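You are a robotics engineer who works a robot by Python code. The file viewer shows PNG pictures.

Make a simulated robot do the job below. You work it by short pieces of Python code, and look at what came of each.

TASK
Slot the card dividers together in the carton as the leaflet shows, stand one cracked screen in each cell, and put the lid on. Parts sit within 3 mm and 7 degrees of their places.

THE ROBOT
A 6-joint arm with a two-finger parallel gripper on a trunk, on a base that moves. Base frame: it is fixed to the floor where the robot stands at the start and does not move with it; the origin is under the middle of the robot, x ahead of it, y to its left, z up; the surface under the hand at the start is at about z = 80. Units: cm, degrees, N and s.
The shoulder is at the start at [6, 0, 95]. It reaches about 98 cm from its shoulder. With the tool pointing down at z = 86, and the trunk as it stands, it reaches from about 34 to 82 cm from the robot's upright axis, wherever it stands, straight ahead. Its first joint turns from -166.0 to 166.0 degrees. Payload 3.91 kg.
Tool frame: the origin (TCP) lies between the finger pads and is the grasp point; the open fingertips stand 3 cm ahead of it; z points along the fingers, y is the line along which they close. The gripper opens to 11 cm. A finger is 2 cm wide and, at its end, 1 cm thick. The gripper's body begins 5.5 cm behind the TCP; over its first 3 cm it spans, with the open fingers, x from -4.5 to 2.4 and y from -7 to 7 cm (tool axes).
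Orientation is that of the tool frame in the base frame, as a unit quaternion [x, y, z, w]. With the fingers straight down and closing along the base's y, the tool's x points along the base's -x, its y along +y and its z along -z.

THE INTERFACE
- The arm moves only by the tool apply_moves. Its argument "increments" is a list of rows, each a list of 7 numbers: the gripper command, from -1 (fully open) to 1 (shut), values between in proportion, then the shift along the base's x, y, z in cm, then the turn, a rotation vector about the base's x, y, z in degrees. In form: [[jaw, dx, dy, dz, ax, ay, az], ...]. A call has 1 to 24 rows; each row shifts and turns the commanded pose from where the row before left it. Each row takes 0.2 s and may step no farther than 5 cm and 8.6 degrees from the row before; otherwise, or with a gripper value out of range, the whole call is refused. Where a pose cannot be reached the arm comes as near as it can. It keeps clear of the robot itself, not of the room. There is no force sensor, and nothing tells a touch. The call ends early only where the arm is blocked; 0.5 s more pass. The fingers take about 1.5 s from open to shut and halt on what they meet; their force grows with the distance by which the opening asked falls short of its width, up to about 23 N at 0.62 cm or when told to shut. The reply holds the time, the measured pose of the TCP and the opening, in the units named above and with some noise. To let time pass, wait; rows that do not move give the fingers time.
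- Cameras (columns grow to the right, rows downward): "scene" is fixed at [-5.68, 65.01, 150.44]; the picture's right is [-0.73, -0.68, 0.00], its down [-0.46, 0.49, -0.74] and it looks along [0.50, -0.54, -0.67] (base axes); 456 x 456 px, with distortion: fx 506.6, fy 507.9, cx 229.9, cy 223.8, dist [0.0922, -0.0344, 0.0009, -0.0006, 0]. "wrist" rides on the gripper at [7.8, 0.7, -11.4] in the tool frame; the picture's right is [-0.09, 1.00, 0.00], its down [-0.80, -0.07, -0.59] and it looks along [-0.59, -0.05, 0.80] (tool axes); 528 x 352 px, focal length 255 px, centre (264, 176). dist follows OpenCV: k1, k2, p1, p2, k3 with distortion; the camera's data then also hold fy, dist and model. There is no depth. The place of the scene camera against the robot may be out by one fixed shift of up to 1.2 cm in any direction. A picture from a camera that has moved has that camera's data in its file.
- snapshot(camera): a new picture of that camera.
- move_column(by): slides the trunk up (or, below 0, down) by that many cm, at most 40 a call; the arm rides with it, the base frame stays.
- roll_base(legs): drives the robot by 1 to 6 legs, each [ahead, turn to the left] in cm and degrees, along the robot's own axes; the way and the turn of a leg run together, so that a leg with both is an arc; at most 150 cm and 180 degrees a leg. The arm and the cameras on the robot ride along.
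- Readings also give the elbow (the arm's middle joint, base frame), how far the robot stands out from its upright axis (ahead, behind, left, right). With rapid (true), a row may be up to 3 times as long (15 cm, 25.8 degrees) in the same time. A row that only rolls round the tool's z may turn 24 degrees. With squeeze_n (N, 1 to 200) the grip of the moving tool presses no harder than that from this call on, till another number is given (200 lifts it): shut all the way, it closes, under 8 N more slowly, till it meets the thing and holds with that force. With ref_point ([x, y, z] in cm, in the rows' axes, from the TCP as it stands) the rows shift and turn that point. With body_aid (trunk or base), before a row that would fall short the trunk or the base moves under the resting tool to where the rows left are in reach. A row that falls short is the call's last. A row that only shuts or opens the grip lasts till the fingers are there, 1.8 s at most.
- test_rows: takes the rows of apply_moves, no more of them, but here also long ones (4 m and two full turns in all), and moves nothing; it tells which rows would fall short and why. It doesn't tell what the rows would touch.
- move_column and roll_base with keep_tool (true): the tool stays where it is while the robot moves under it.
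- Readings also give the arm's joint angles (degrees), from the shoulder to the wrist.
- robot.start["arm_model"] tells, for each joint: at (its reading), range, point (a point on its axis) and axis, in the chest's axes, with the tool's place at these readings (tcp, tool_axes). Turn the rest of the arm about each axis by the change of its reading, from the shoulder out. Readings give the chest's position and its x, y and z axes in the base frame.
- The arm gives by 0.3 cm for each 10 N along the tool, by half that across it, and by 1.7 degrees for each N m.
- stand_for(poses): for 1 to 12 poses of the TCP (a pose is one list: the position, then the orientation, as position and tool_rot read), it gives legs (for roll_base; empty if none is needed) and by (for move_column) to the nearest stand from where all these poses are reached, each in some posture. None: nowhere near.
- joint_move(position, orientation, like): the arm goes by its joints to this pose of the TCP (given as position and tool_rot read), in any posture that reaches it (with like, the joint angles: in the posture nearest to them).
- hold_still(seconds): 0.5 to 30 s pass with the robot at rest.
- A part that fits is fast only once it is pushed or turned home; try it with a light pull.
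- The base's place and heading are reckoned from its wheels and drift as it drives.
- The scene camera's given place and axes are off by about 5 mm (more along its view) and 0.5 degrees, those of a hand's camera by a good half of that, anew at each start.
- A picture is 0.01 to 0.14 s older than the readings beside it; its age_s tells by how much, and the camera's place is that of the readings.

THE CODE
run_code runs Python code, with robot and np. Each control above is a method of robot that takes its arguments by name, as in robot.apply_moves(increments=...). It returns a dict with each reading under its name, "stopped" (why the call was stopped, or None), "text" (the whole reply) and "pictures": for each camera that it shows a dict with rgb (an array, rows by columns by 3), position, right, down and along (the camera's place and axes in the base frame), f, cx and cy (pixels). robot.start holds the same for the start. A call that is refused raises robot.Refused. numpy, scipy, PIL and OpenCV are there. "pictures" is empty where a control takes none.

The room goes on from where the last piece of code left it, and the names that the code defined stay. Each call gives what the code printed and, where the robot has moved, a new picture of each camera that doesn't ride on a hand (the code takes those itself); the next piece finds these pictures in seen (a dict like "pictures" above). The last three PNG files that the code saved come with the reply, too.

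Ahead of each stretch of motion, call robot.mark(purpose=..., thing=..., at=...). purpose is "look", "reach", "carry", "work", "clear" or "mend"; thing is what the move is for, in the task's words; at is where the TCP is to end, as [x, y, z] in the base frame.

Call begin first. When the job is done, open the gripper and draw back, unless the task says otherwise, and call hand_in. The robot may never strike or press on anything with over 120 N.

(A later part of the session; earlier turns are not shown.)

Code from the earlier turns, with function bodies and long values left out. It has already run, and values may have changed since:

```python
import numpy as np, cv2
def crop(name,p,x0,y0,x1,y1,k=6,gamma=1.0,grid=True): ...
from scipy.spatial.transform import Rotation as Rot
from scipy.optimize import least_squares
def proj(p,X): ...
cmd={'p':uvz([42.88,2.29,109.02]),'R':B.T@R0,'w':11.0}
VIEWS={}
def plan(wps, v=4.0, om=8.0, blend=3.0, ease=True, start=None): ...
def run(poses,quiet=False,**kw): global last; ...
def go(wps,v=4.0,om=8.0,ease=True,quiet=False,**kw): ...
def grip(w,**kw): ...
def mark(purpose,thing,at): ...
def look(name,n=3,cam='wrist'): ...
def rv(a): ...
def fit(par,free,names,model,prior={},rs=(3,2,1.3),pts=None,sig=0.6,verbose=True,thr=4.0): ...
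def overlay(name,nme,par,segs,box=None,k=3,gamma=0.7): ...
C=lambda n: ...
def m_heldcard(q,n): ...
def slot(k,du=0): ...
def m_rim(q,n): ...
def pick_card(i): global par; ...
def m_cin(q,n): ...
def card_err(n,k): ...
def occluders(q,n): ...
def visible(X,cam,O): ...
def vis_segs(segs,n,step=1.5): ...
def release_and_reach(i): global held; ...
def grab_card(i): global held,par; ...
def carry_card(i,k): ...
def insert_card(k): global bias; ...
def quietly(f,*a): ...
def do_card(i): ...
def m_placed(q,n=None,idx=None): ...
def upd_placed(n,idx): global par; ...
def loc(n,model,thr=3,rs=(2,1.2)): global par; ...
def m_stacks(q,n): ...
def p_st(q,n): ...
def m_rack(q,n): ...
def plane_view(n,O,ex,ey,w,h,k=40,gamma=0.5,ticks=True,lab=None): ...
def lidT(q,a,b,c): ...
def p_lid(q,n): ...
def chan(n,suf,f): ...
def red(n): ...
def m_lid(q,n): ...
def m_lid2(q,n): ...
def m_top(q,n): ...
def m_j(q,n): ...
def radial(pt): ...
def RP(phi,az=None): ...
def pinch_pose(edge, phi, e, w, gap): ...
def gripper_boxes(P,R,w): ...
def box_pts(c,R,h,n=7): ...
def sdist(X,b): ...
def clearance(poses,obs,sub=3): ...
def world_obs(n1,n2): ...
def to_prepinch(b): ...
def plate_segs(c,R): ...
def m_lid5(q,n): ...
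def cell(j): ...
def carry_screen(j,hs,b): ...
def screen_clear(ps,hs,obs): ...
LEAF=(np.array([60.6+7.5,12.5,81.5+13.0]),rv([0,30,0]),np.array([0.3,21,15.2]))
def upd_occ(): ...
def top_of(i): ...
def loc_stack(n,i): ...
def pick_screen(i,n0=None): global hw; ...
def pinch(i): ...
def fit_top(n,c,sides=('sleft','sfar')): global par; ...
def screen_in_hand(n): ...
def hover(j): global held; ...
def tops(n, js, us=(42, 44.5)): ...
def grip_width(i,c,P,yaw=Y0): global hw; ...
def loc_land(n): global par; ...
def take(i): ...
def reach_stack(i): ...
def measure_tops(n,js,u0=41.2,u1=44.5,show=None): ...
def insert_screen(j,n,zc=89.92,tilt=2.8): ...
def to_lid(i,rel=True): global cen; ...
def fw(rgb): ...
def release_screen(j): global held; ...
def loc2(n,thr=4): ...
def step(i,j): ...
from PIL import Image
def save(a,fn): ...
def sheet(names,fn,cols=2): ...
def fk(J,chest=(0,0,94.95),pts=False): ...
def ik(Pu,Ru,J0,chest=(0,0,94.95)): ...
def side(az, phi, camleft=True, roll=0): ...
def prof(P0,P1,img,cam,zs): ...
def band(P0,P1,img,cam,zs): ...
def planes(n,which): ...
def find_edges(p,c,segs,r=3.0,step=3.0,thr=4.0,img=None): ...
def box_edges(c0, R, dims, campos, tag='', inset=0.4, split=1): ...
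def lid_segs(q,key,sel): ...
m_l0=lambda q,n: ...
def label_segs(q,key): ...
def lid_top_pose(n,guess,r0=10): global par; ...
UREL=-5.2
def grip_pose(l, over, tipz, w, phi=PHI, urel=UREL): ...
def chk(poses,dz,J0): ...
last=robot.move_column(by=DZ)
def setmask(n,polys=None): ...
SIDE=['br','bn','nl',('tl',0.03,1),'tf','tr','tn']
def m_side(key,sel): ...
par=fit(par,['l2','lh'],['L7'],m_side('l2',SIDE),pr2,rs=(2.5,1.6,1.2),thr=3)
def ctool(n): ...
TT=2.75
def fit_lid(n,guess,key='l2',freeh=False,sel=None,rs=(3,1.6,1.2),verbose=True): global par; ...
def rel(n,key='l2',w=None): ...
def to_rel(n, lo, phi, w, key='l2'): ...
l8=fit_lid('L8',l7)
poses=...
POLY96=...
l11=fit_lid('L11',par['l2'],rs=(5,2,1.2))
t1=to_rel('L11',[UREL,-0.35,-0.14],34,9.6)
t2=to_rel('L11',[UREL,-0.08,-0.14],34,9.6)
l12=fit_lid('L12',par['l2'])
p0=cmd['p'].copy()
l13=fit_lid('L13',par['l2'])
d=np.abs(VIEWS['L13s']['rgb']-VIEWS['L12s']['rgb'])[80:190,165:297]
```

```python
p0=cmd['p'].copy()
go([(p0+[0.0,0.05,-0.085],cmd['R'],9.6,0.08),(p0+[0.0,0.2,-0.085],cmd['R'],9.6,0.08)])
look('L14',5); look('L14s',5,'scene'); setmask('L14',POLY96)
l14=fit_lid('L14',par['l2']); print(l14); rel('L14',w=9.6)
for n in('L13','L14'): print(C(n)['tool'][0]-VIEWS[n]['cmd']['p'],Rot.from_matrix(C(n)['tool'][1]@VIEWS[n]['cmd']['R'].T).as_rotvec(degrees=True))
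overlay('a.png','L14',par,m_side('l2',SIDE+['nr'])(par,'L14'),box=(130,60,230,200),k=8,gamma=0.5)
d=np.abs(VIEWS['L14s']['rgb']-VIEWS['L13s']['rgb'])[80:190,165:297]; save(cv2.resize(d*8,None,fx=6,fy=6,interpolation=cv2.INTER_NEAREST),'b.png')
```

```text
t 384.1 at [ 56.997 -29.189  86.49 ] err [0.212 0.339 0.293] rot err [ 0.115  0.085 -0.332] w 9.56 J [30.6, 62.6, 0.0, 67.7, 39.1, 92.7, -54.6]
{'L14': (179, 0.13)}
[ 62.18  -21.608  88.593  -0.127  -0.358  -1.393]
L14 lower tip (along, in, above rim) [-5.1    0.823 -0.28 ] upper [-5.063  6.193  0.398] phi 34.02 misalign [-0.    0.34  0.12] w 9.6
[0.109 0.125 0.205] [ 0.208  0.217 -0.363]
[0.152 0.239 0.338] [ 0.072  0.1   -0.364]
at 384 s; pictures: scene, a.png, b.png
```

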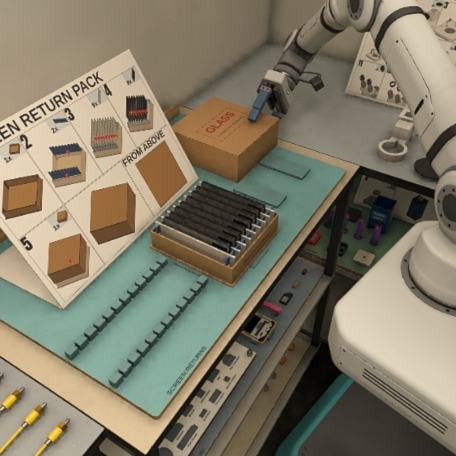

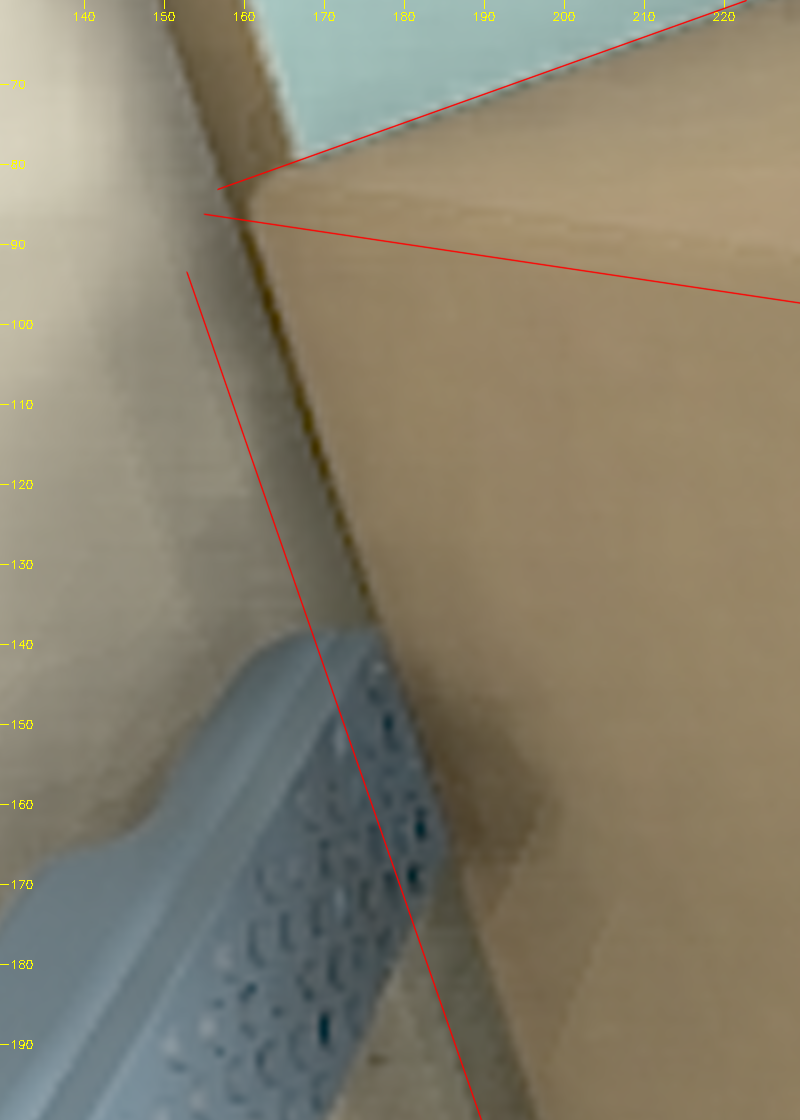

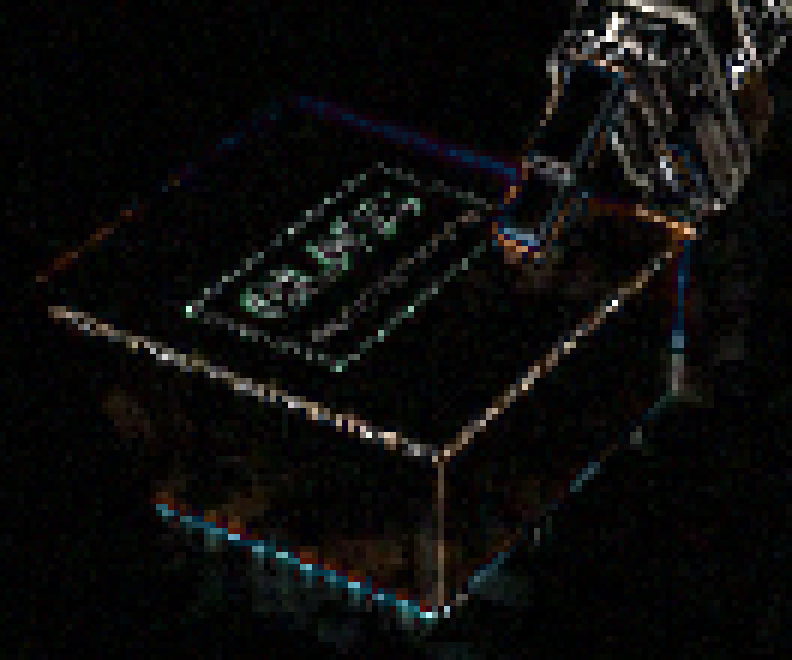

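```python
def carry_guess(n_from,l,n_to):
    P0,R0=C(n_from)['tool']; P1,R1=C(n_to)['tool']; dR=R1@R0.T
    return np.r_[P1+dR@(l[:3]-P0),Rot.from_matrix(dR@rv(l[3:])).as_rotvec(degrees=True)]
l14=fit_lid('L14',carry_guess('L13',l13,'L14'),rs=(1.2,1.0,1.0)); print(l14); rel('L14',w=9.56)
a=overlay(None,'L14',par,m_side('l2',SIDE+['nr'])(par,'L14'),box=(130,60,230,200),k=6,gamma=0.5)
b=crop(None,VIEWS['L13'],130,60,230,200,6,0.5); c_=crop(None,VIEWS['L14'],130,60,230,200,6,0.5)
Image.fromarray(np.hstack([a,b,c_])).save('a.png')
```

```text
{'L14': (179, 0.13)}
[ 62.264 -20.993  88.448  -0.114  -0.11   -1.439]
L14 lower tip (along, in, above rim) [-5.128  0.211 -0.139] upper [-5.131  5.56   0.504] phi 34.03 misalign [-0.    0.09  0.16] w 9.56
at 384 s; pictures: a.png
```

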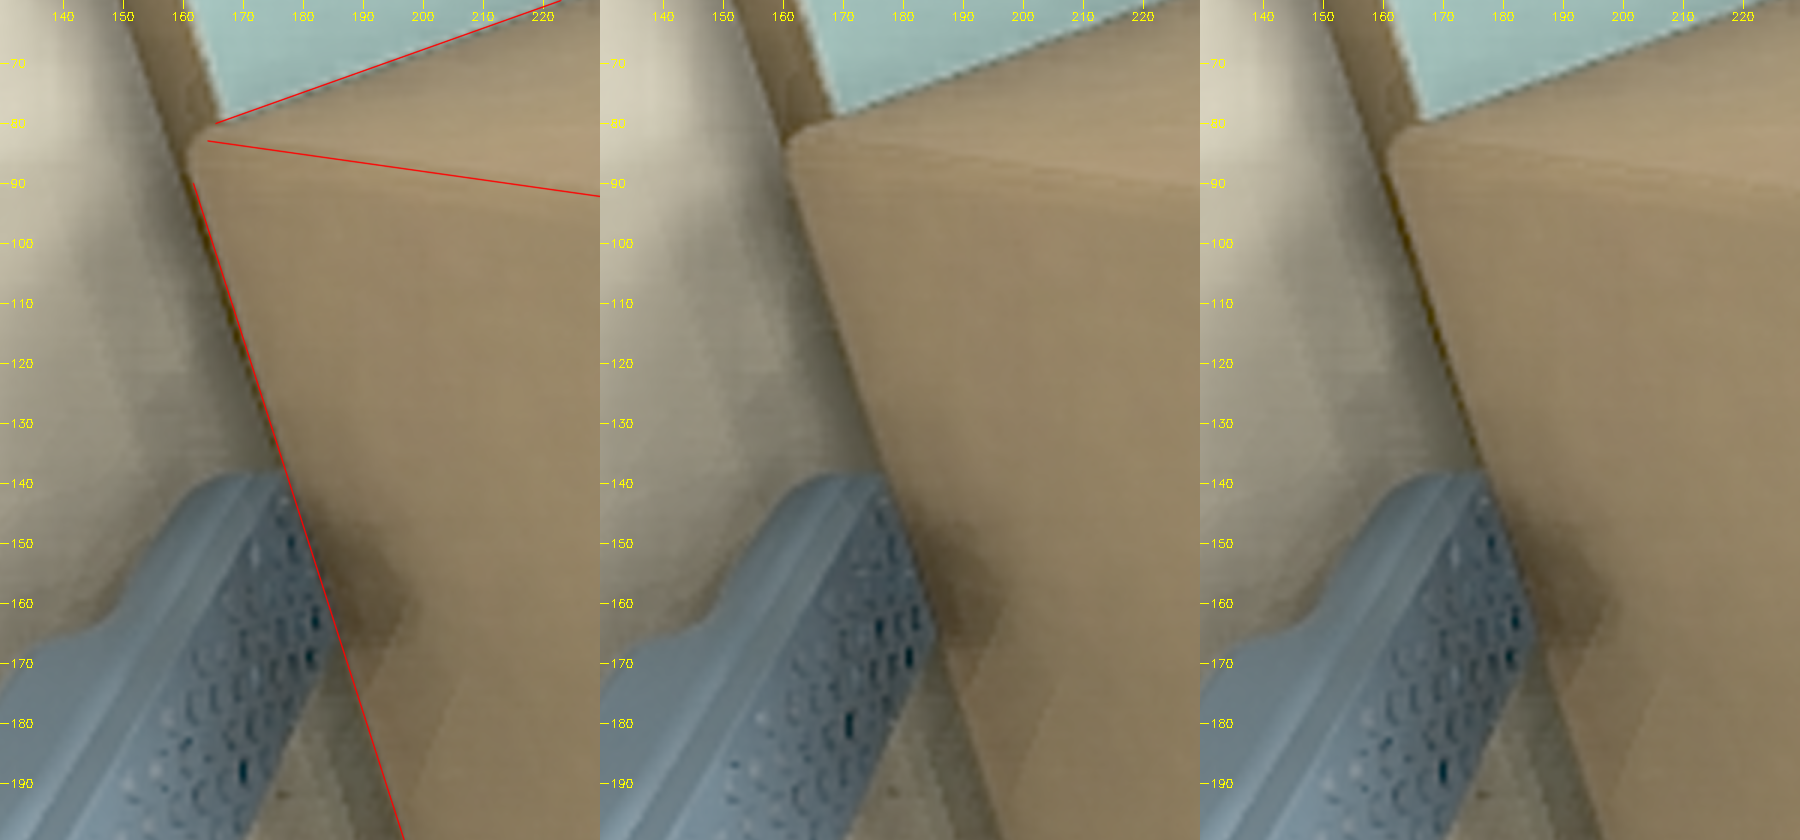

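```python
def pivot(pose,Q,d,pt):
    # turn by Q about the tool point pt, then shift by d
    P,R,w=pose; X=P+R@np.array(pt); return X+np.array(d)-Q@R@np.array(pt),Q@R,w
cur=(cmd['p'].copy(),cmd['R'].copy(),9.6); pt=[0,-4.8,TT-0.25]; ax=rv([0,0,l14[5]])[:,0]
wps=[pivot(cur,np.eye(3),[0,0.14,0.45],pt)+(0.2,)]+[pivot(cur,rv(ax*9*f_),[0,0.14+0.32*f_,0.45+0.3*f_],pt)+(1.0,) for f_ in(0.5,1)]
mark('reach','lid',wps[-1][0])
go(wps,om=1.8)
look('L15',5); look('L15s',5,'scene'); setmask('L15',POLY96)
P_,R_=C('L15')['tool']; rim=P_+R_@np.array(pt); tl=np.degrees(np.arcsin((rim[2]-(l14[2]-7.28))/18)); Rl=rv([0,0,l14[5]])@rv([-tl,0,0])
g=np.r_[rim-Rl@[-5.13,-par['lidd'][1]/2,-7.28],Rot.from_matrix(Rl).as_rotvec(degrees=True)]; print(g)
l15=fit_lid('L15',g,rs=(4,2,1.2)); print(l15); rel('L15',w=9.6)
overlay('a.png','L15',par,m_side('l2',SIDE+['nr'])(par,'L15'),box=(110,0,430,230),k=4)
```

```text
t 386.5 at [ 56.953 -29.619  87.29 ] err [0.19  0.298 0.31 ] rot err [ 0.468  0.316 -0.137] w 9.61 J [31.8, 66.7, 0.0, 62.7, 43.7, 101.6, -54.0]
[ 62.312 -20.252  88.765  -2.061   0.026  -1.438]
{'L15': (173, 0.1)}
[ 62.428 -20.193  88.731  -2.018  -0.003  -2.101]
L15 lower tip (along, in, above rim) [-5.145  0.102 -0.056] upper [-5.196  3.812  1.518] phi 22.74 misalign [-0.    0.06  0.93] w 9.6
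at 386 s; pictures: scene, a.png
```

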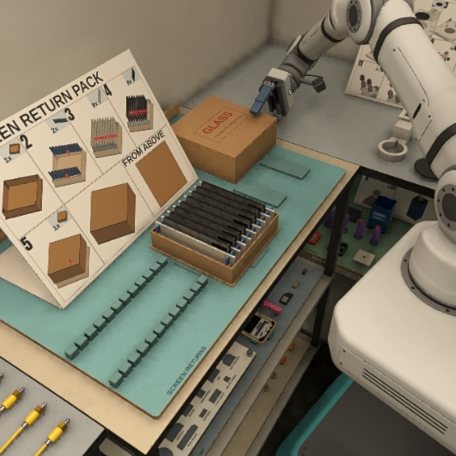

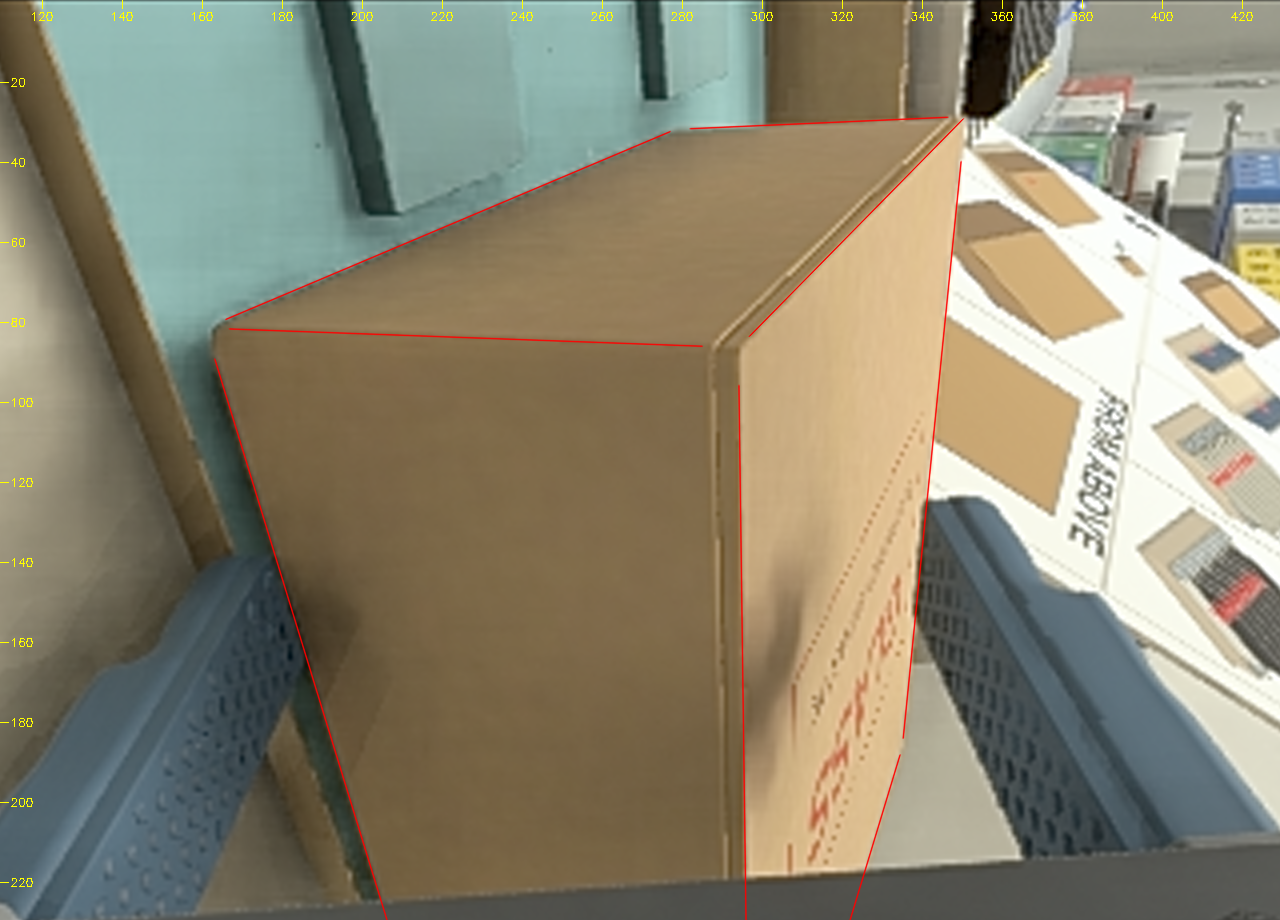

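```python
ims=[crop(None,VIEWS[n],160,125,200,185,14,0.45) for n in('L12','L14','L15')]
Image.fromarray(np.hstack(ims)).save('a.png')
look('L15b',5); setmask('L15b',POLY96); l_=fit_lid('L15b',l15,rs=(1.5,1.2)); rel('L15b',w=9.6); print(l_)
```

```text
{'L15b': (173, 0.1)}
L15b lower tip (along, in, above rim) [-5.145  0.1   -0.054] upper [-5.197  3.811  1.52 ] phi 22.75 misalign [-0.    0.05  0.92] w 9.6
[ 62.428 -20.192  88.73   -2.009   0.002  -2.099]
at 386 s; pictures: a.png
```

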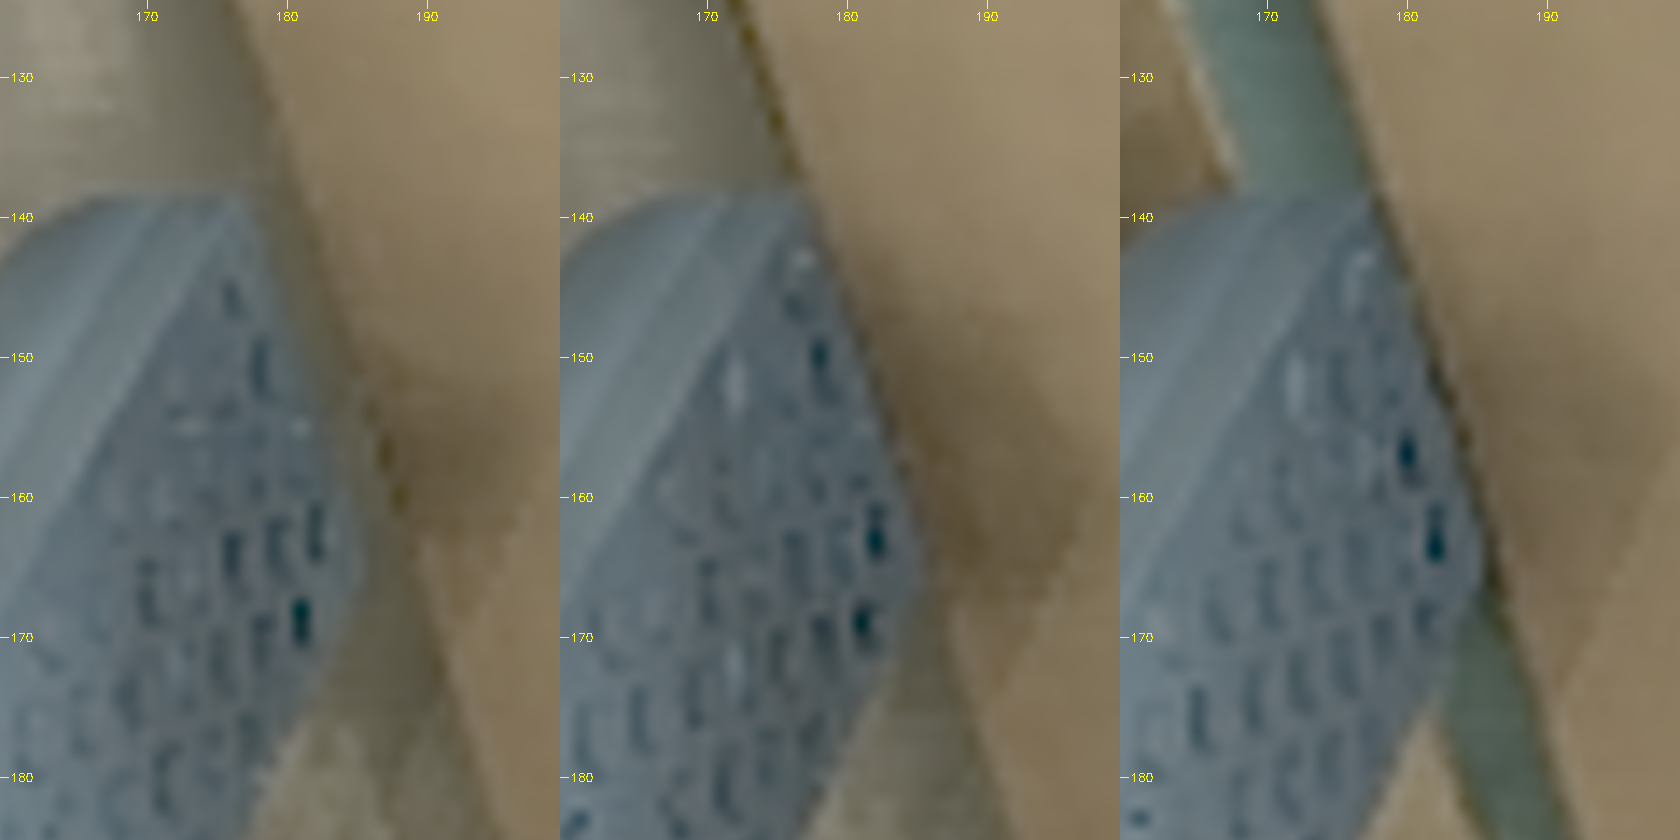

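```python
mark('mend','lid',cmd['p'])
grip(0.0,squeeze_n=8)
look('L16',5); look('L16s',5,'scene'); setmask('L16')
w=last['width']; P_,R_=C('L16')['tool']; rim=P_+R_@np.array([0,-w/2,TT-0.12]); tl=np.degrees(np.arcsin((rim[2]-(l14[2]-7.28))/18)); Rl=rv([0,0,l15[5]])@rv([-tl,0,0])
g=np.r_[rim-Rl@[-5.13,-par['lidd'][1]/2,-7.28],Rot.from_matrix(Rl).as_rotvec(degrees=True)]; print(g)
l16=fit_lid('L16',g,rs=(4,2,1.2)); print(l16); rel('L16')
overlay('a.png','L16',par,m_side('l2',SIDE+['nr'])(par,'L16'),box=(110,0,430,230),k=4)
```

```text
t 391.6 at [ 56.936 -29.809  87.4  ] err [0.173 0.108 0.42 ] rot err [ 0.428 -0.069 -0.381] w 4.71 J [31.9, 66.4, 0.0, 63.0, 43.9, 101.5, -54.1]
[ 62.427 -18.447  89.804  -9.319   0.171  -2.097]
{'L16': (90, 0.28)}
[ 62.56  -18.167  89.46   -8.414   0.689  -3.607]
L16 lower tip (along, in, above rim) [-4.935 -0.46   0.349] upper [-5.062  0.867 -2.413] phi 16.42 misalign [ 0.02 -0.98  2.13] w 4.71
at 393 s; pictures: scene, a.png
```

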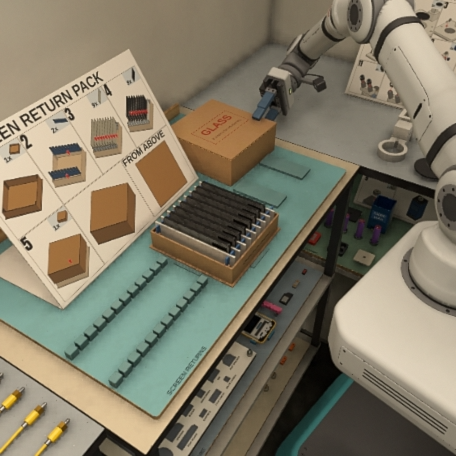

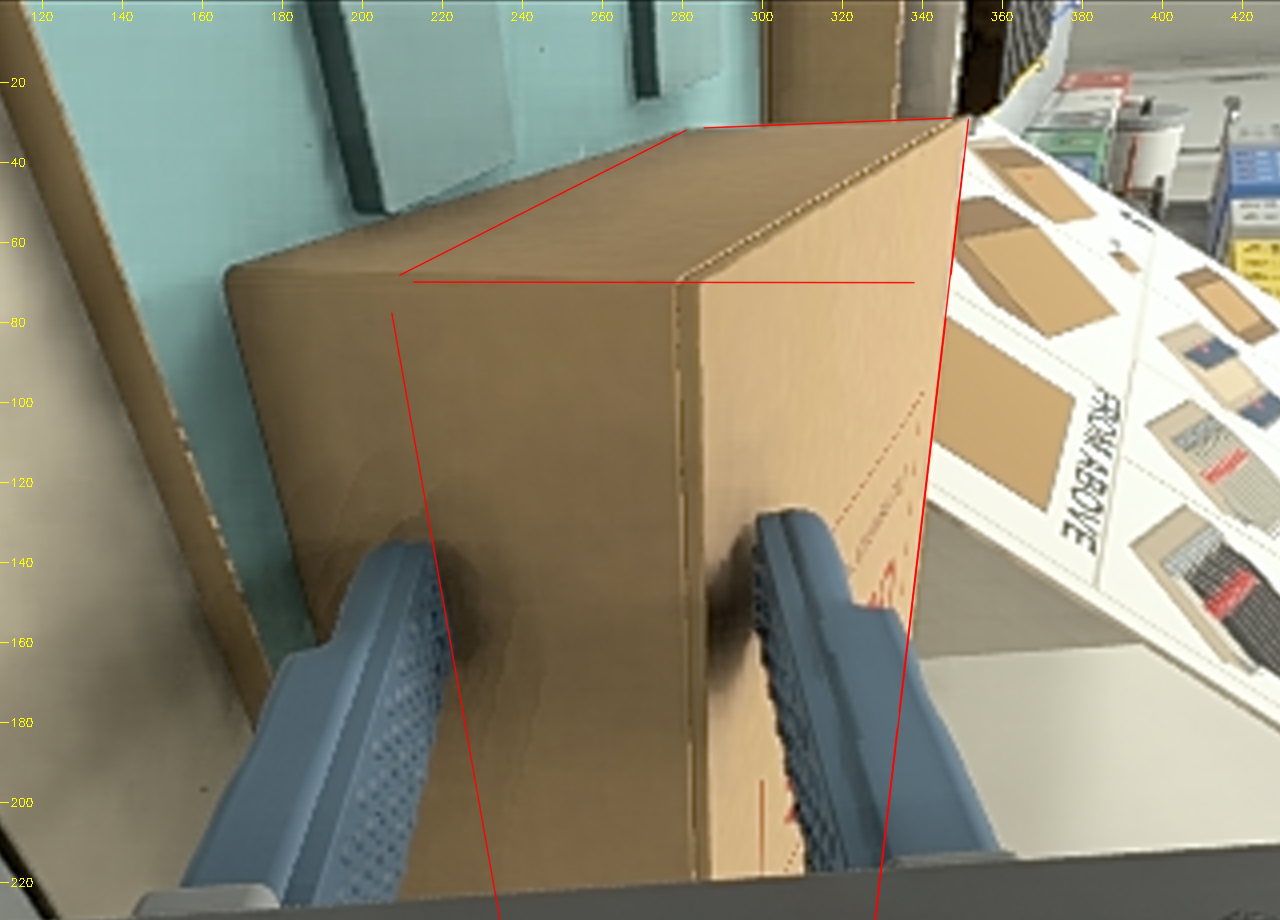

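```python
POLY47=[[[0,230],[528,202],[528,352],[0,352]],[[198,130],[222,130],[228,170],[215,225],[150,230],[175,160]],[[294,122],[320,120],[365,215],[308,220],[293,160]]]
setmask('L16',POLY47)
g=np.array([62.4,-19.0,88.45,0,0,-3.0])
par['l2']=g; overlay('b.png','L16',par,m_side('l2',SIDE+['nr'])(par,'L16'),box=(110,0,430,230),k=3)
l16=fit_lid('L16',g,rs=(9,4,2,1.2)); print(l16); rel('L16')
overlay('a.png','L16',par,m_side('l2',SIDE+['nr'])(par,'L16'),box=(110,0,430,230),k=3)
for n in ['a0','a1','a2','b0','sb1','m0','m1','sl1','sa2','sb2','sl2','sb3','sl3','sb4','sl4','sb5','sb6','sb7']: print(n,np.round(C(n)['tool'][0],2),VIEWS[n]['width'],np.round(VIEWS[n]['cmd']['p'],2))
```

```text
{'L16': (161, 0.11)}
[ 62.292 -19.574  88.35    0.134  -0.12   -4.079]
L16 lower tip (along, in, above rim) [-4.738  0.001  2.994] upper [-4.84   1.986 -0.016] phi 24.96 misalign [ 0.   -0.12  2.68] w 4.71
a0 [ 44.87 -10.66  88.9 ] 8.0 [ 44.72 -10.7   88.66]
a1 [ 44.89 -10.9   87.03] 8.0 [ 44.72 -10.83  86.82]
a2 [ 44.88 -10.86  89.12] 6.7 [ 44.72 -10.83  88.82]
b0 [ 47.22 -10.79  87.93] 7.96 [ 47.07 -10.76  87.52]
sb1 [ 47.79 -10.47  86.3 ] 8.19 [ 47.78 -10.45  85.93]
m0 [ 61.56 -17.81  91.88] 0.01 [ 61.31 -17.84  91.5 ]
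m1 [ 47.26 -10.43  87.69] 8.19 [ 47.27 -10.39  87.29]
sl1 [ 47.93 -10.5   87.92] 6.68 [ 47.78 -10.45  87.73]
sa2 [ 45.31 -10.65  86.98] 8.01 [ 45.14 -10.79  86.64]
sb2 [ 45.18 -10.84  85.64] 8.01 [ 45.05 -10.95  85.35]
sl2 [ 45.13 -10.91  87.38] 6.71 [ 45.05 -10.95  87.15]
sb3 [ 47.61 -10.68  84.98] 7.96 [ 47.32 -10.95  84.78]
sl3 [ 47.51 -10.9   86.85] 6.69 [ 47.32 -10.95  86.58]
sb4 [ 45.28 -22.29  86.89] 8.0 [ 45.2  -22.45  86.6 ]
sl4 [ 45.44 -22.43  88.54] 6.71 [ 45.2  -22.45  88.4 ]
sb5 [ 47.71 -22.19  86.27] 7.93 [ 47.44 -22.37  85.91]
sb6 [ 45.25 -22.01  85.66] 8.01 [ 45.06 -22.3   85.29]
sb7 [ 47.65 -22.14  85.  ] 8.03 [ 47.5  -22.35  84.64]
at 393 s; pictures: b.png, a.png
```

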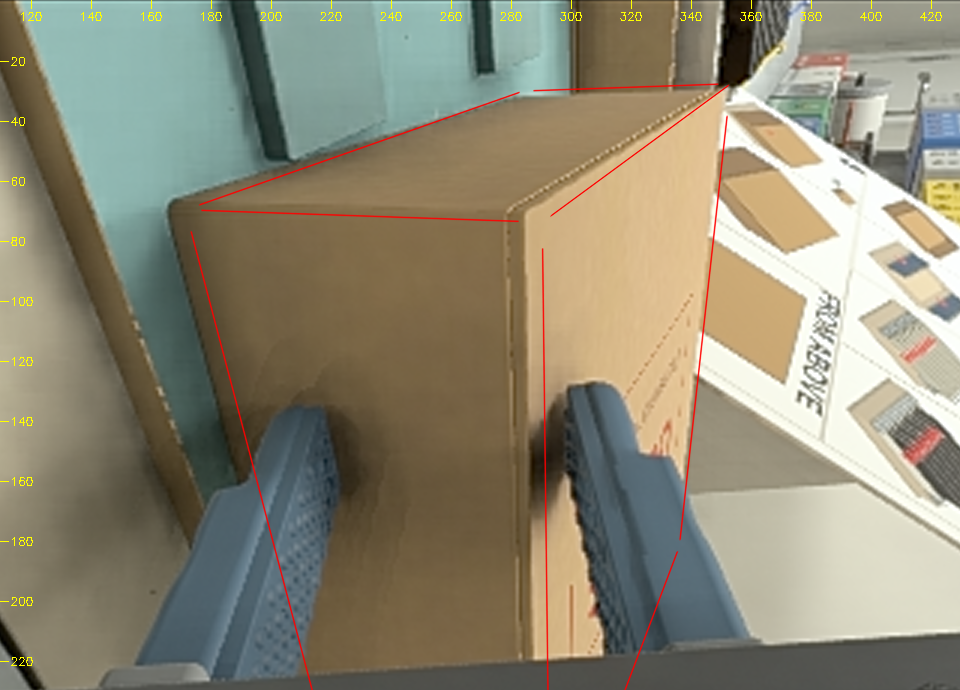

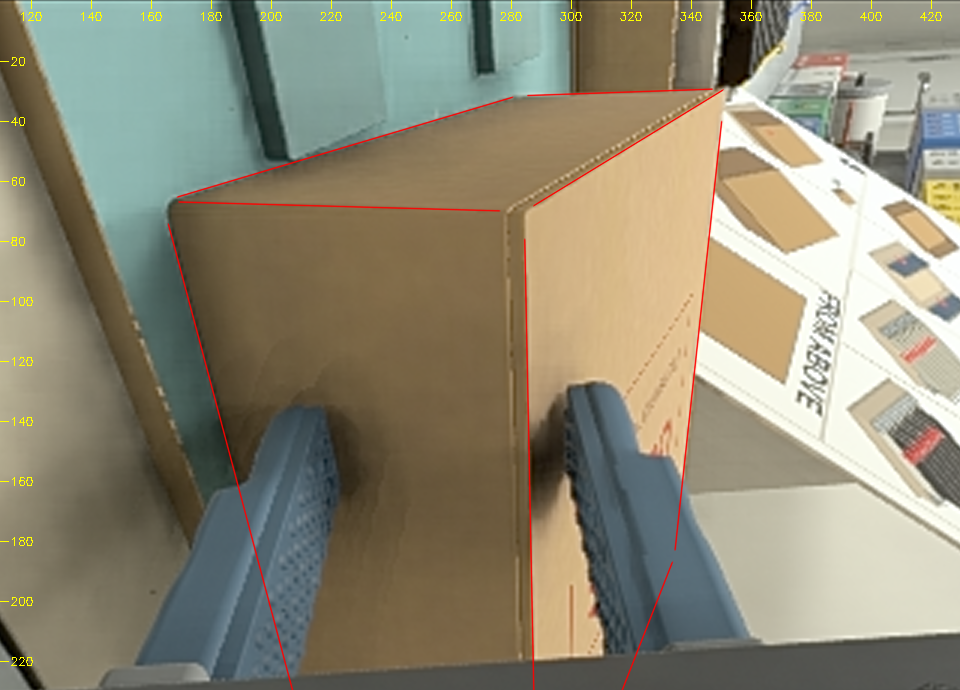

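```python
BIAS=np.array([0.15,0.25,0.2])
def lid_pose_cmd(l,lo,phi,w,yaw=None):
    Rl=rv([0,0,l[5]]); Rt=side(90+(l[5] if yaw is None else yaw),phi)
    X=l[:3]+Rl@(np.array(lo)-[0,par['lidd'][1]/2,7.28]); return X-Rt@[0,-w/2,TT]-BIAS,Rt,w
l=l16.copy(); l[2]=88.37
w1=lid_pose_cmd(l,[-4.7,-0.9,3.4],25,5.5,-1.3); w2=lid_pose_cmd(l,[-4.3,-1.0,9.4],36,5.5,-1.3); w3=lid_pose_cmd(l,[-1.2,11.3,9.2],45,5.5,-1.3); w4=lid_pose_cmd(l,[-1.2,11.5,7.28+0.73-0.33],45,5.5,-1.3)
obs={'lid':(l[:3]-[0,0,3.64],rv(l[3:]),np.array([9.44,9.03,3.64])),'table':(np.array([55,-40,75.1]),np.eye(3),np.array([30,40,5.])),'mat':(np.array([55,0,80.6]),np.eye(3),np.array([22,29.1,.5])),'leaf':LEAF}
mark('mend','lid',w4[0])
grip(5.5,squeeze_n=200,quiet=True); print(last['width'])
poses=plan([w1+(1.0,),w2+(3.0,),w3+(3.5,),w4+(0.6,)],om=6)
print(len(poses),clearance(poses[:-3],obs),clearance(poses,{'leaf':LEAF}))
print(np.round(chk(poses,9.1,last['joint angles'])[:,:7],1)[::2])
```

```text
5.49
11 {'lid': (-0.05, (0, 2)), 'table': (2.2, (0, 0)), 'mat': (1.2, (0, 0)), 'leaf': (6.53, (7, 2))} {'leaf': (5.64, (10, 2))}
[[ 32.2  66.8  62.2  43.3 101.8 -54.1   0. ]
 [ 31.7  60.8  64.9  40.7  99.3 -51.9   0. ]
 [ 27.6  53.   72.3  38.5  91.7 -49.6   0. ]
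 [ 21.   48.3  79.8  39.2  82.7 -47.1   0. ]
 [ 18.1  47.3  82.2  39.6  78.8 -46.    0. ]
 [ 18.   48.   82.4  39.7  78.1 -46.5   0. ]]
at 394 s; pictures: scene
```

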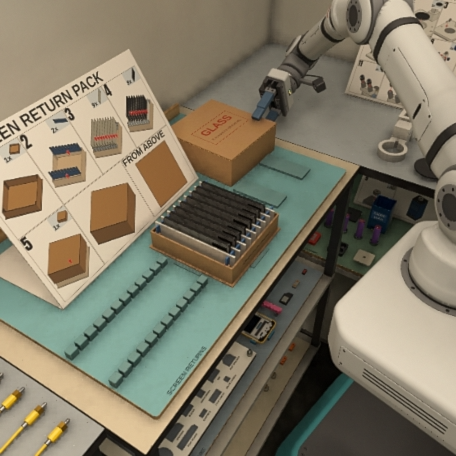

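```python
sv=dict(cmd); cmd.update(p=poses[0][0],R=poses[0][1],w=poses[0][2]); cl=clearance(poses[1:-3],obs); cmd.update(sv); print(cl)
assert cl['lid'][0]>0.15
run(poses)
look('L17',5); look('L17s',5,'scene'); setmask('L17',[[[0,230],[528,202],[528,352],[0,352]],[[190,130],[216,130],[222,170],[210,225],[140,230],[167,160]],[[300,122],[327,120],[375,215],[315,220],[299,160]]])
par['l2']=l16.copy(); overlay('a.png','L17',par,m_side('l2',['tl','tf','tn','nl','bn'])(par,'L17'),k=3)
print(C('L17')['tool'][0]-cmd['p'])
```

```text
{'lid': (0.51, (0, 0)), 'table': (2.83, (0, 0)), 'mat': (1.84, (0, 0)), 'leaf': (6.53, (6, 2))}
t 397.0 at [ 61.176 -16.924  92.99 ] err [0.055 0.352 0.531] rot err [ 0.446 -0.144 -0.276] w 5.36 J [17.9, 47.6, 0.0, 82.4, 40.2, 78.4, -46.1]
[0.094 0.353 0.549]
at 397 s; pictures: scene, a.png
```

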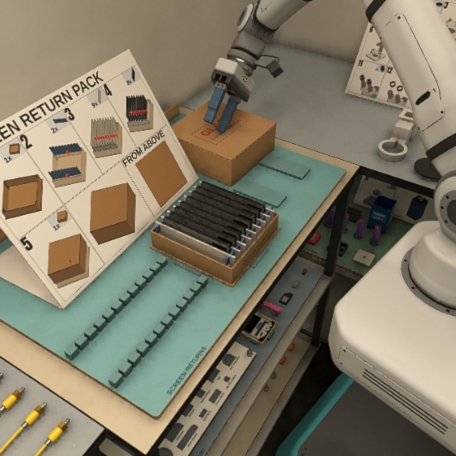

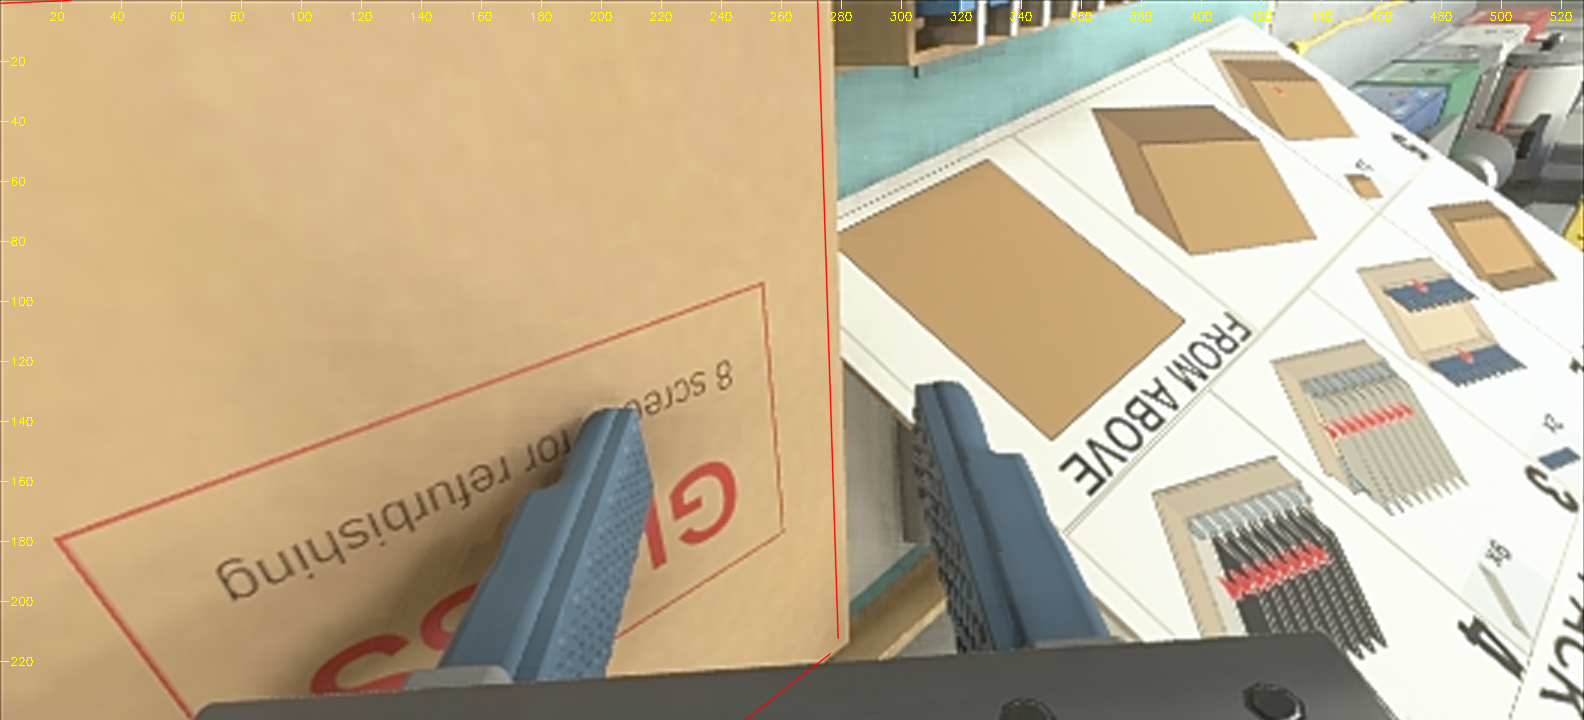

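```python
p0=cmd['p'].copy()
mark('mend','lid',p0+[0.4,-2.85,0])
go([(p0+[0.4,-2.85,-0.03],cmd['R'],5.5,0.7)])
look('L18',5); look('L18s',5,'scene')
SC=[('tn',0,1),('tl',0,1),('tf',0.0,1),('nr',0,1),('bn',0,1),('bl',0,.45),('tr',.62,1)]
def fit_scene(n,g,sel=SC,rs=(3,1.5,1.2),sig=(1,1,.001,.001,.001,3.)):
    q=dict(par); q['ls']=np.array(g,float)
    q=fit(q,['ls'],[n],m_side('ls',sel),{'ls':(q['ls'].copy(),np.array(sig))},rs=rs,thr=2.5); par['ls']=q['ls']; return q['ls'].copy()
s16=fit_scene('L16s',[62.2,-19.6,88.6,0,0,-3.5]); s17=fit_scene('L17s',s16); s18=fit_scene('L18s',s17+[0.3,-2.3,0,0,0,0],rs=(4,2,1.2)); print(s16,s17,s18,l16)
overlay('a.png','L18s',par,m_side('ls',SC)(par,'L18s'),box=(160,80,300,200),k=7)
```

```text
t 398.6 at [ 61.63  -19.704  93.   ] err [0.108 0.422 0.571] rot err [ 0.822 -0.034 -0.34 ] w 5.34 J [19.9, 49.9, 0.0, 77.8, 39.1, 81.5, -45.8]
{'L16s': (99, 0.14)}
{'L17s': (93, 0.12)}
{'L18s': (96, 0.08)}
[ 62.293 -19.07   88.6     0.     -0.     -4.091] [ 62.233 -18.907  88.6     0.     -0.     -3.689] [ 62.605 -21.405  88.6     0.     -0.     -3.447] [ 62.292 -19.574  88.35    0.134  -0.12   -4.079]
at 399 s; pictures: scene, a.png
```

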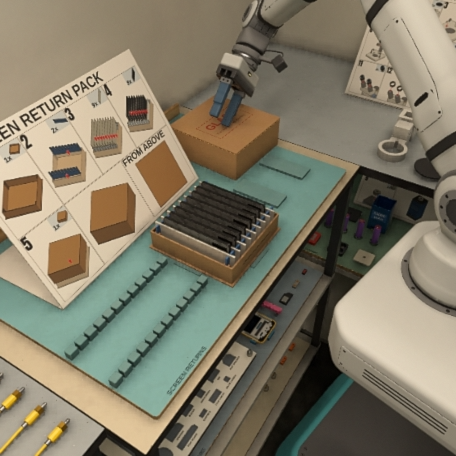

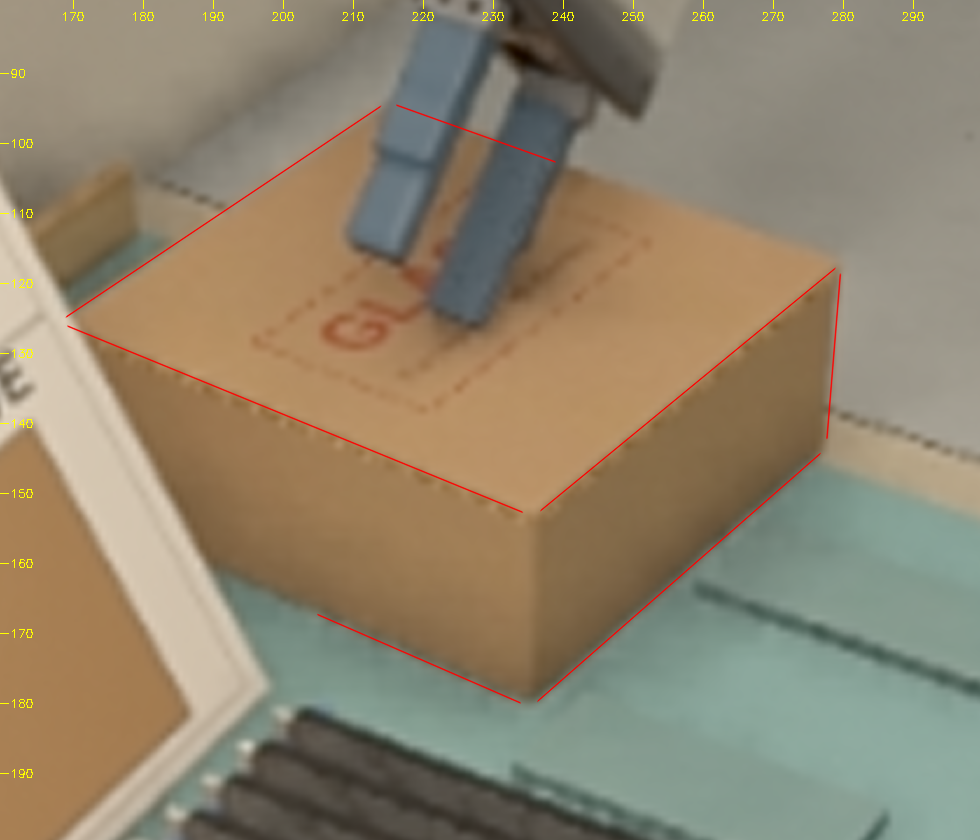

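```python
l=l16+(s18-s16); l[2]=88.37; l[3:5]=0; print(l)
obs['lid']=(l[:3]-[0,0,3.64],rv(l[3:]),np.array([9.44,9.03,3.64]))
w1=(cmd['p']+[0,0.1,1.5],cmd['R'],6.0); w2=lid_pose_cmd(l,[UREL+0.3,-1.2,9.6],42,9.6); w3=lid_pose_cmd(l,[UREL,-1.1,5.0],40,10.4);  w4=lid_pose_cmd(l,[UREL,-0.7,0.55],40,10.4)
poses=plan([w1+(0.9,),w2+(3.5,),w3+(2.5,),w4+(1.5,)],om=6)
sv=dict(cmd); cmd.update(p=poses[1][0],R=poses[1][1],w=poses[1][2]); cl=clearance(poses[2:],obs); cmd.update(sv); print(len(poses),cl)
assert cl['lid'][0]>0.2
mark('reach','lid',w4[0]); run(poses)
POLY104=[[[0,230],[528,202],[528,352],[0,352]],[[146,130],[174,130],[184,170],[160,225],[75,230]],[[343,117],[369,115],[445,215],[364,220],[342,160]]]
look('L19',5); look('L19s',5,'scene'); setmask('L19',POLY104)
l19=fit_lid('L19',l,rs=(5,2,1.2)); print(l19); rel('L19',w=10.4)
overlay('a.png','L19',par,m_side('l2',SIDE+['nr'])(par,'L19'),box=(110,0,450,230),k=4)
```

```text
[ 62.605 -21.909  88.37    0.      0.     -3.435]
11 {'lid': (0.4, (0, 0)), 'table': (0.32, (8, 0)), 'mat': (2.21, (8, 0)), 'leaf': (8.8, (0, 2))}
t 401.4 at [ 56.892 -30.035  87.28 ] err [0.137 0.292 0.089] rot err [ 0.34   0.266 -0.181] w 10.36 J [30.7, 59.2, 0.0, 70.6, 37.2, 87.6, -52.6]
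{'L19': (178, 0.25)}
[ 62.761 -21.966  88.085   1.133   0.203  -3.308]
L19 lower tip (along, in, above rim) [-5.326 -0.785  0.976] upper [-5.273  6.014  1.565] phi 40.83 misalign [ 0.    0.03 -0.41] w 10.4
at 401 s; pictures: scene, a.png
```

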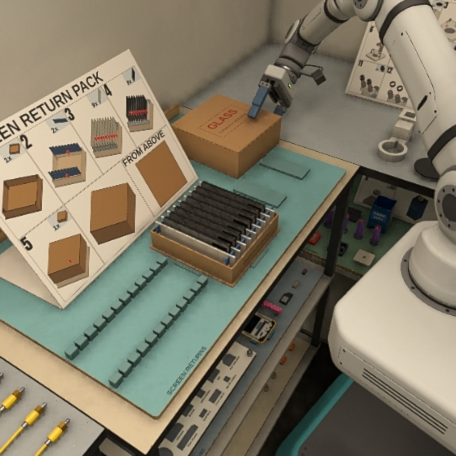

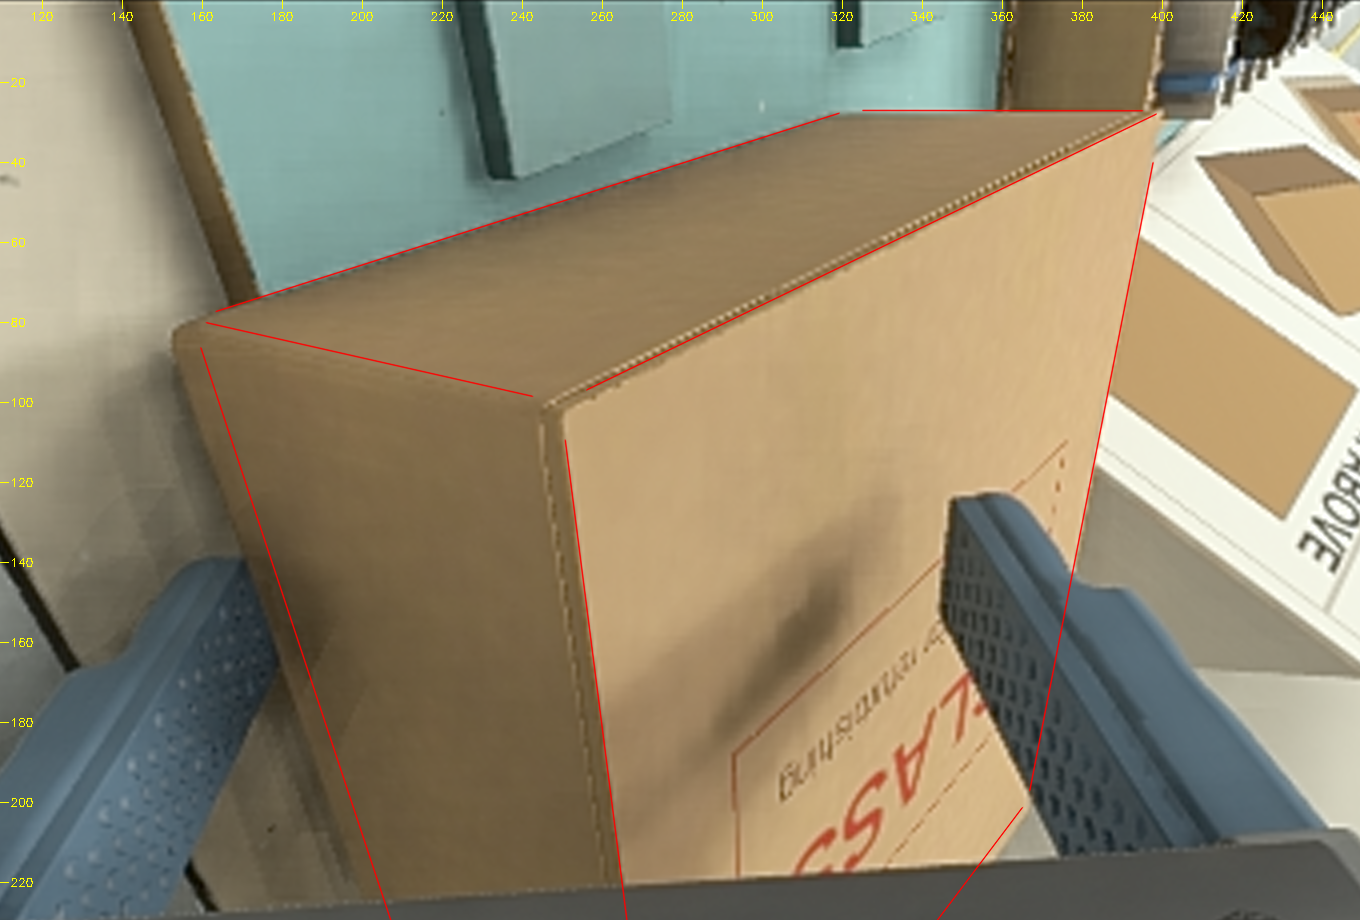

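```python
def init_lid(n,g,pts):
    def f_(x):
        R=rv(x[3:]); return np.r_[(proj(C(n),[x[:3]+R@[a*par['lidd'][0]/2,b*par['lidd'][1]/2,-h*7.28] for (a,b,h),_ in pts])-np.array([q for _,q in pts])).ravel(),(x-g)*[.3,.3,.3,1,1,.3]]
    return least_squares(f_,np.array(g,float)).x
g=init_lid('L19',l,[((-1,-1,1),(151.5,81)),((-1,-1,0),(249.5,102)),((-1,1,0),(398,28)),((-1,1,1),(316.5,27.3))]); print(g)
l19=fit_lid('L19',g,rs=(1.6,1.2,1.0)); print(l19); rel('L19',w=10.38)
overlay('a.png','L19',par,m_side('l2',SIDE+['nr'])(par,'L19'),box=(110,0,450,230),k=4)
```

```text
[ 62.676 -22.358  88.189  -0.339   0.268  -3.54 ]
{'L19': (197, 0.14)}
[ 62.606 -22.49   88.44   -0.081  -0.101  -3.488]
L19 lower tip (along, in, above rim) [-5.212 -0.128  0.455] upper [-5.132  6.492  1.17 ] phi 39.63 misalign [-0.    0.38 -0.23] w 10.38
at 401 s; pictures: a.png
```

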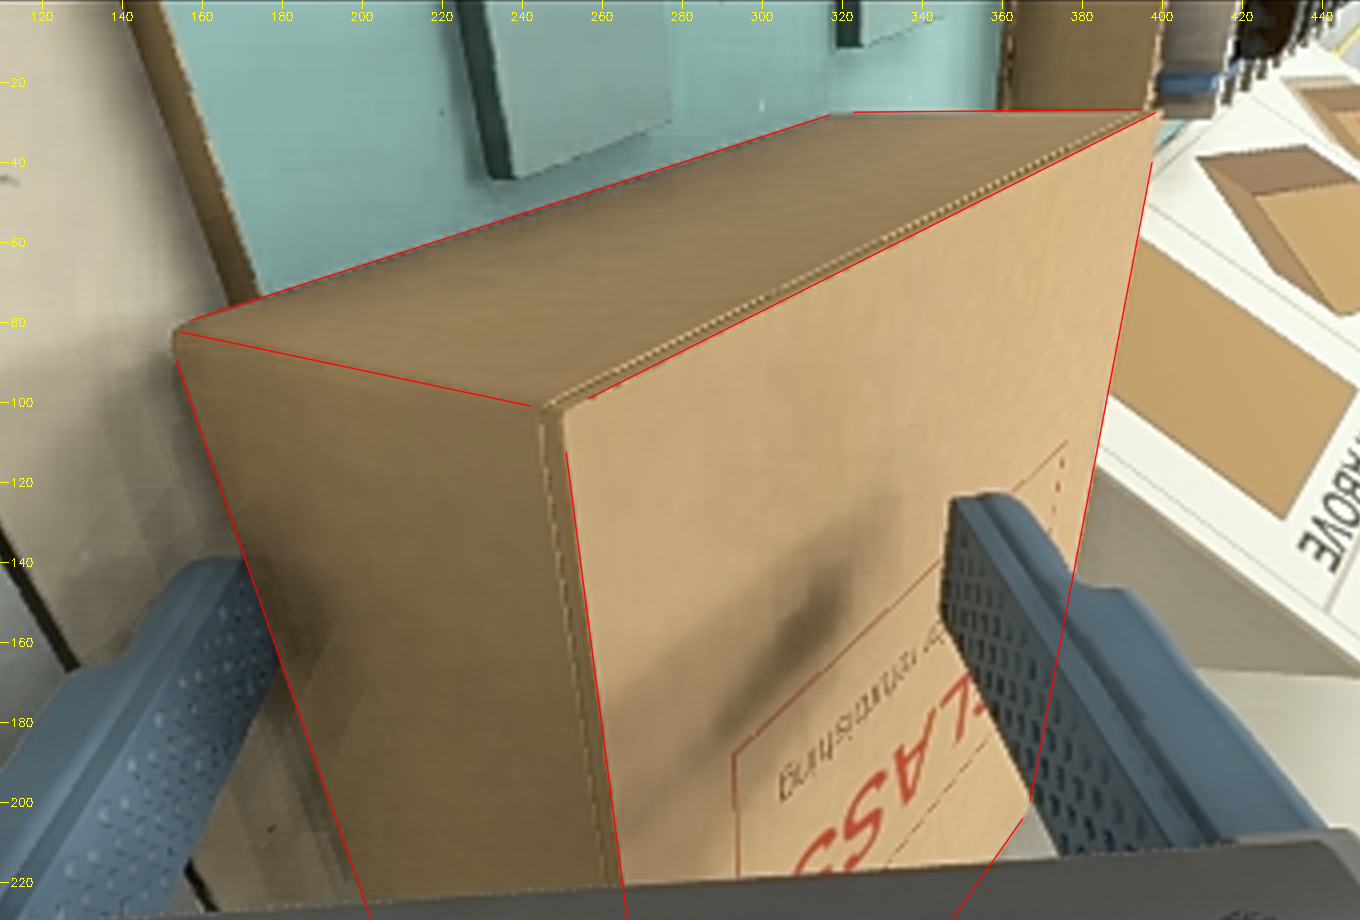

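```python
t1=to_rel('L19',[UREL,-0.16,-0.22],40,10.4); t2=to_rel('L19',[UREL,0.34,-0.23],40,10.4)
go([t1+(0.3,),t2+(0.12,)])
look('L20',5); look('L20s',5,'scene'); setmask('L20',POLY104)
l20=fit_lid('L20',l19,rs=(2.5,1.4,1.0)); print(l20); rel('L20',w=10.38)
for n in('L19','L20'): print(C(n)['tool'][0]-VIEWS[n]['cmd']['p'],Rot.from_matrix(C(n)['tool'][1]@VIEWS[n]['cmd']['R'].T).as_rotvec(degrees=True))
overlay('a.png','L20',par,m_side('l2',SIDE+['nr'])(par,'L20'),box=(110,0,450,230),k=4)
```

```text
t 403.6 at [ 56.776 -29.533  86.61 ] err [0.02  0.282 0.105] rot err [ 0.289 -0.036  0.019] w 10.37 J [30.3, 59.0, 0.0, 72.0, 37.3, 86.0, -53.9]
{'L20': (190, 0.14)}
[ 62.414 -22.63   88.616  -0.661  -0.488  -4.   ]
L20 lower tip (along, in, above rim) [-5.119  0.567 -0.464] upper [-5.193  7.159  0.274] phi 39.43 misalign [-0.    0.1   0.76] w 10.38
[0.209 0.198 0.177] [ 0.311  0.253 -0.285]
[0.053 0.245 0.159] [ 0.292 -0.045 -0.032]
at 404 s; pictures: scene, a.png
```

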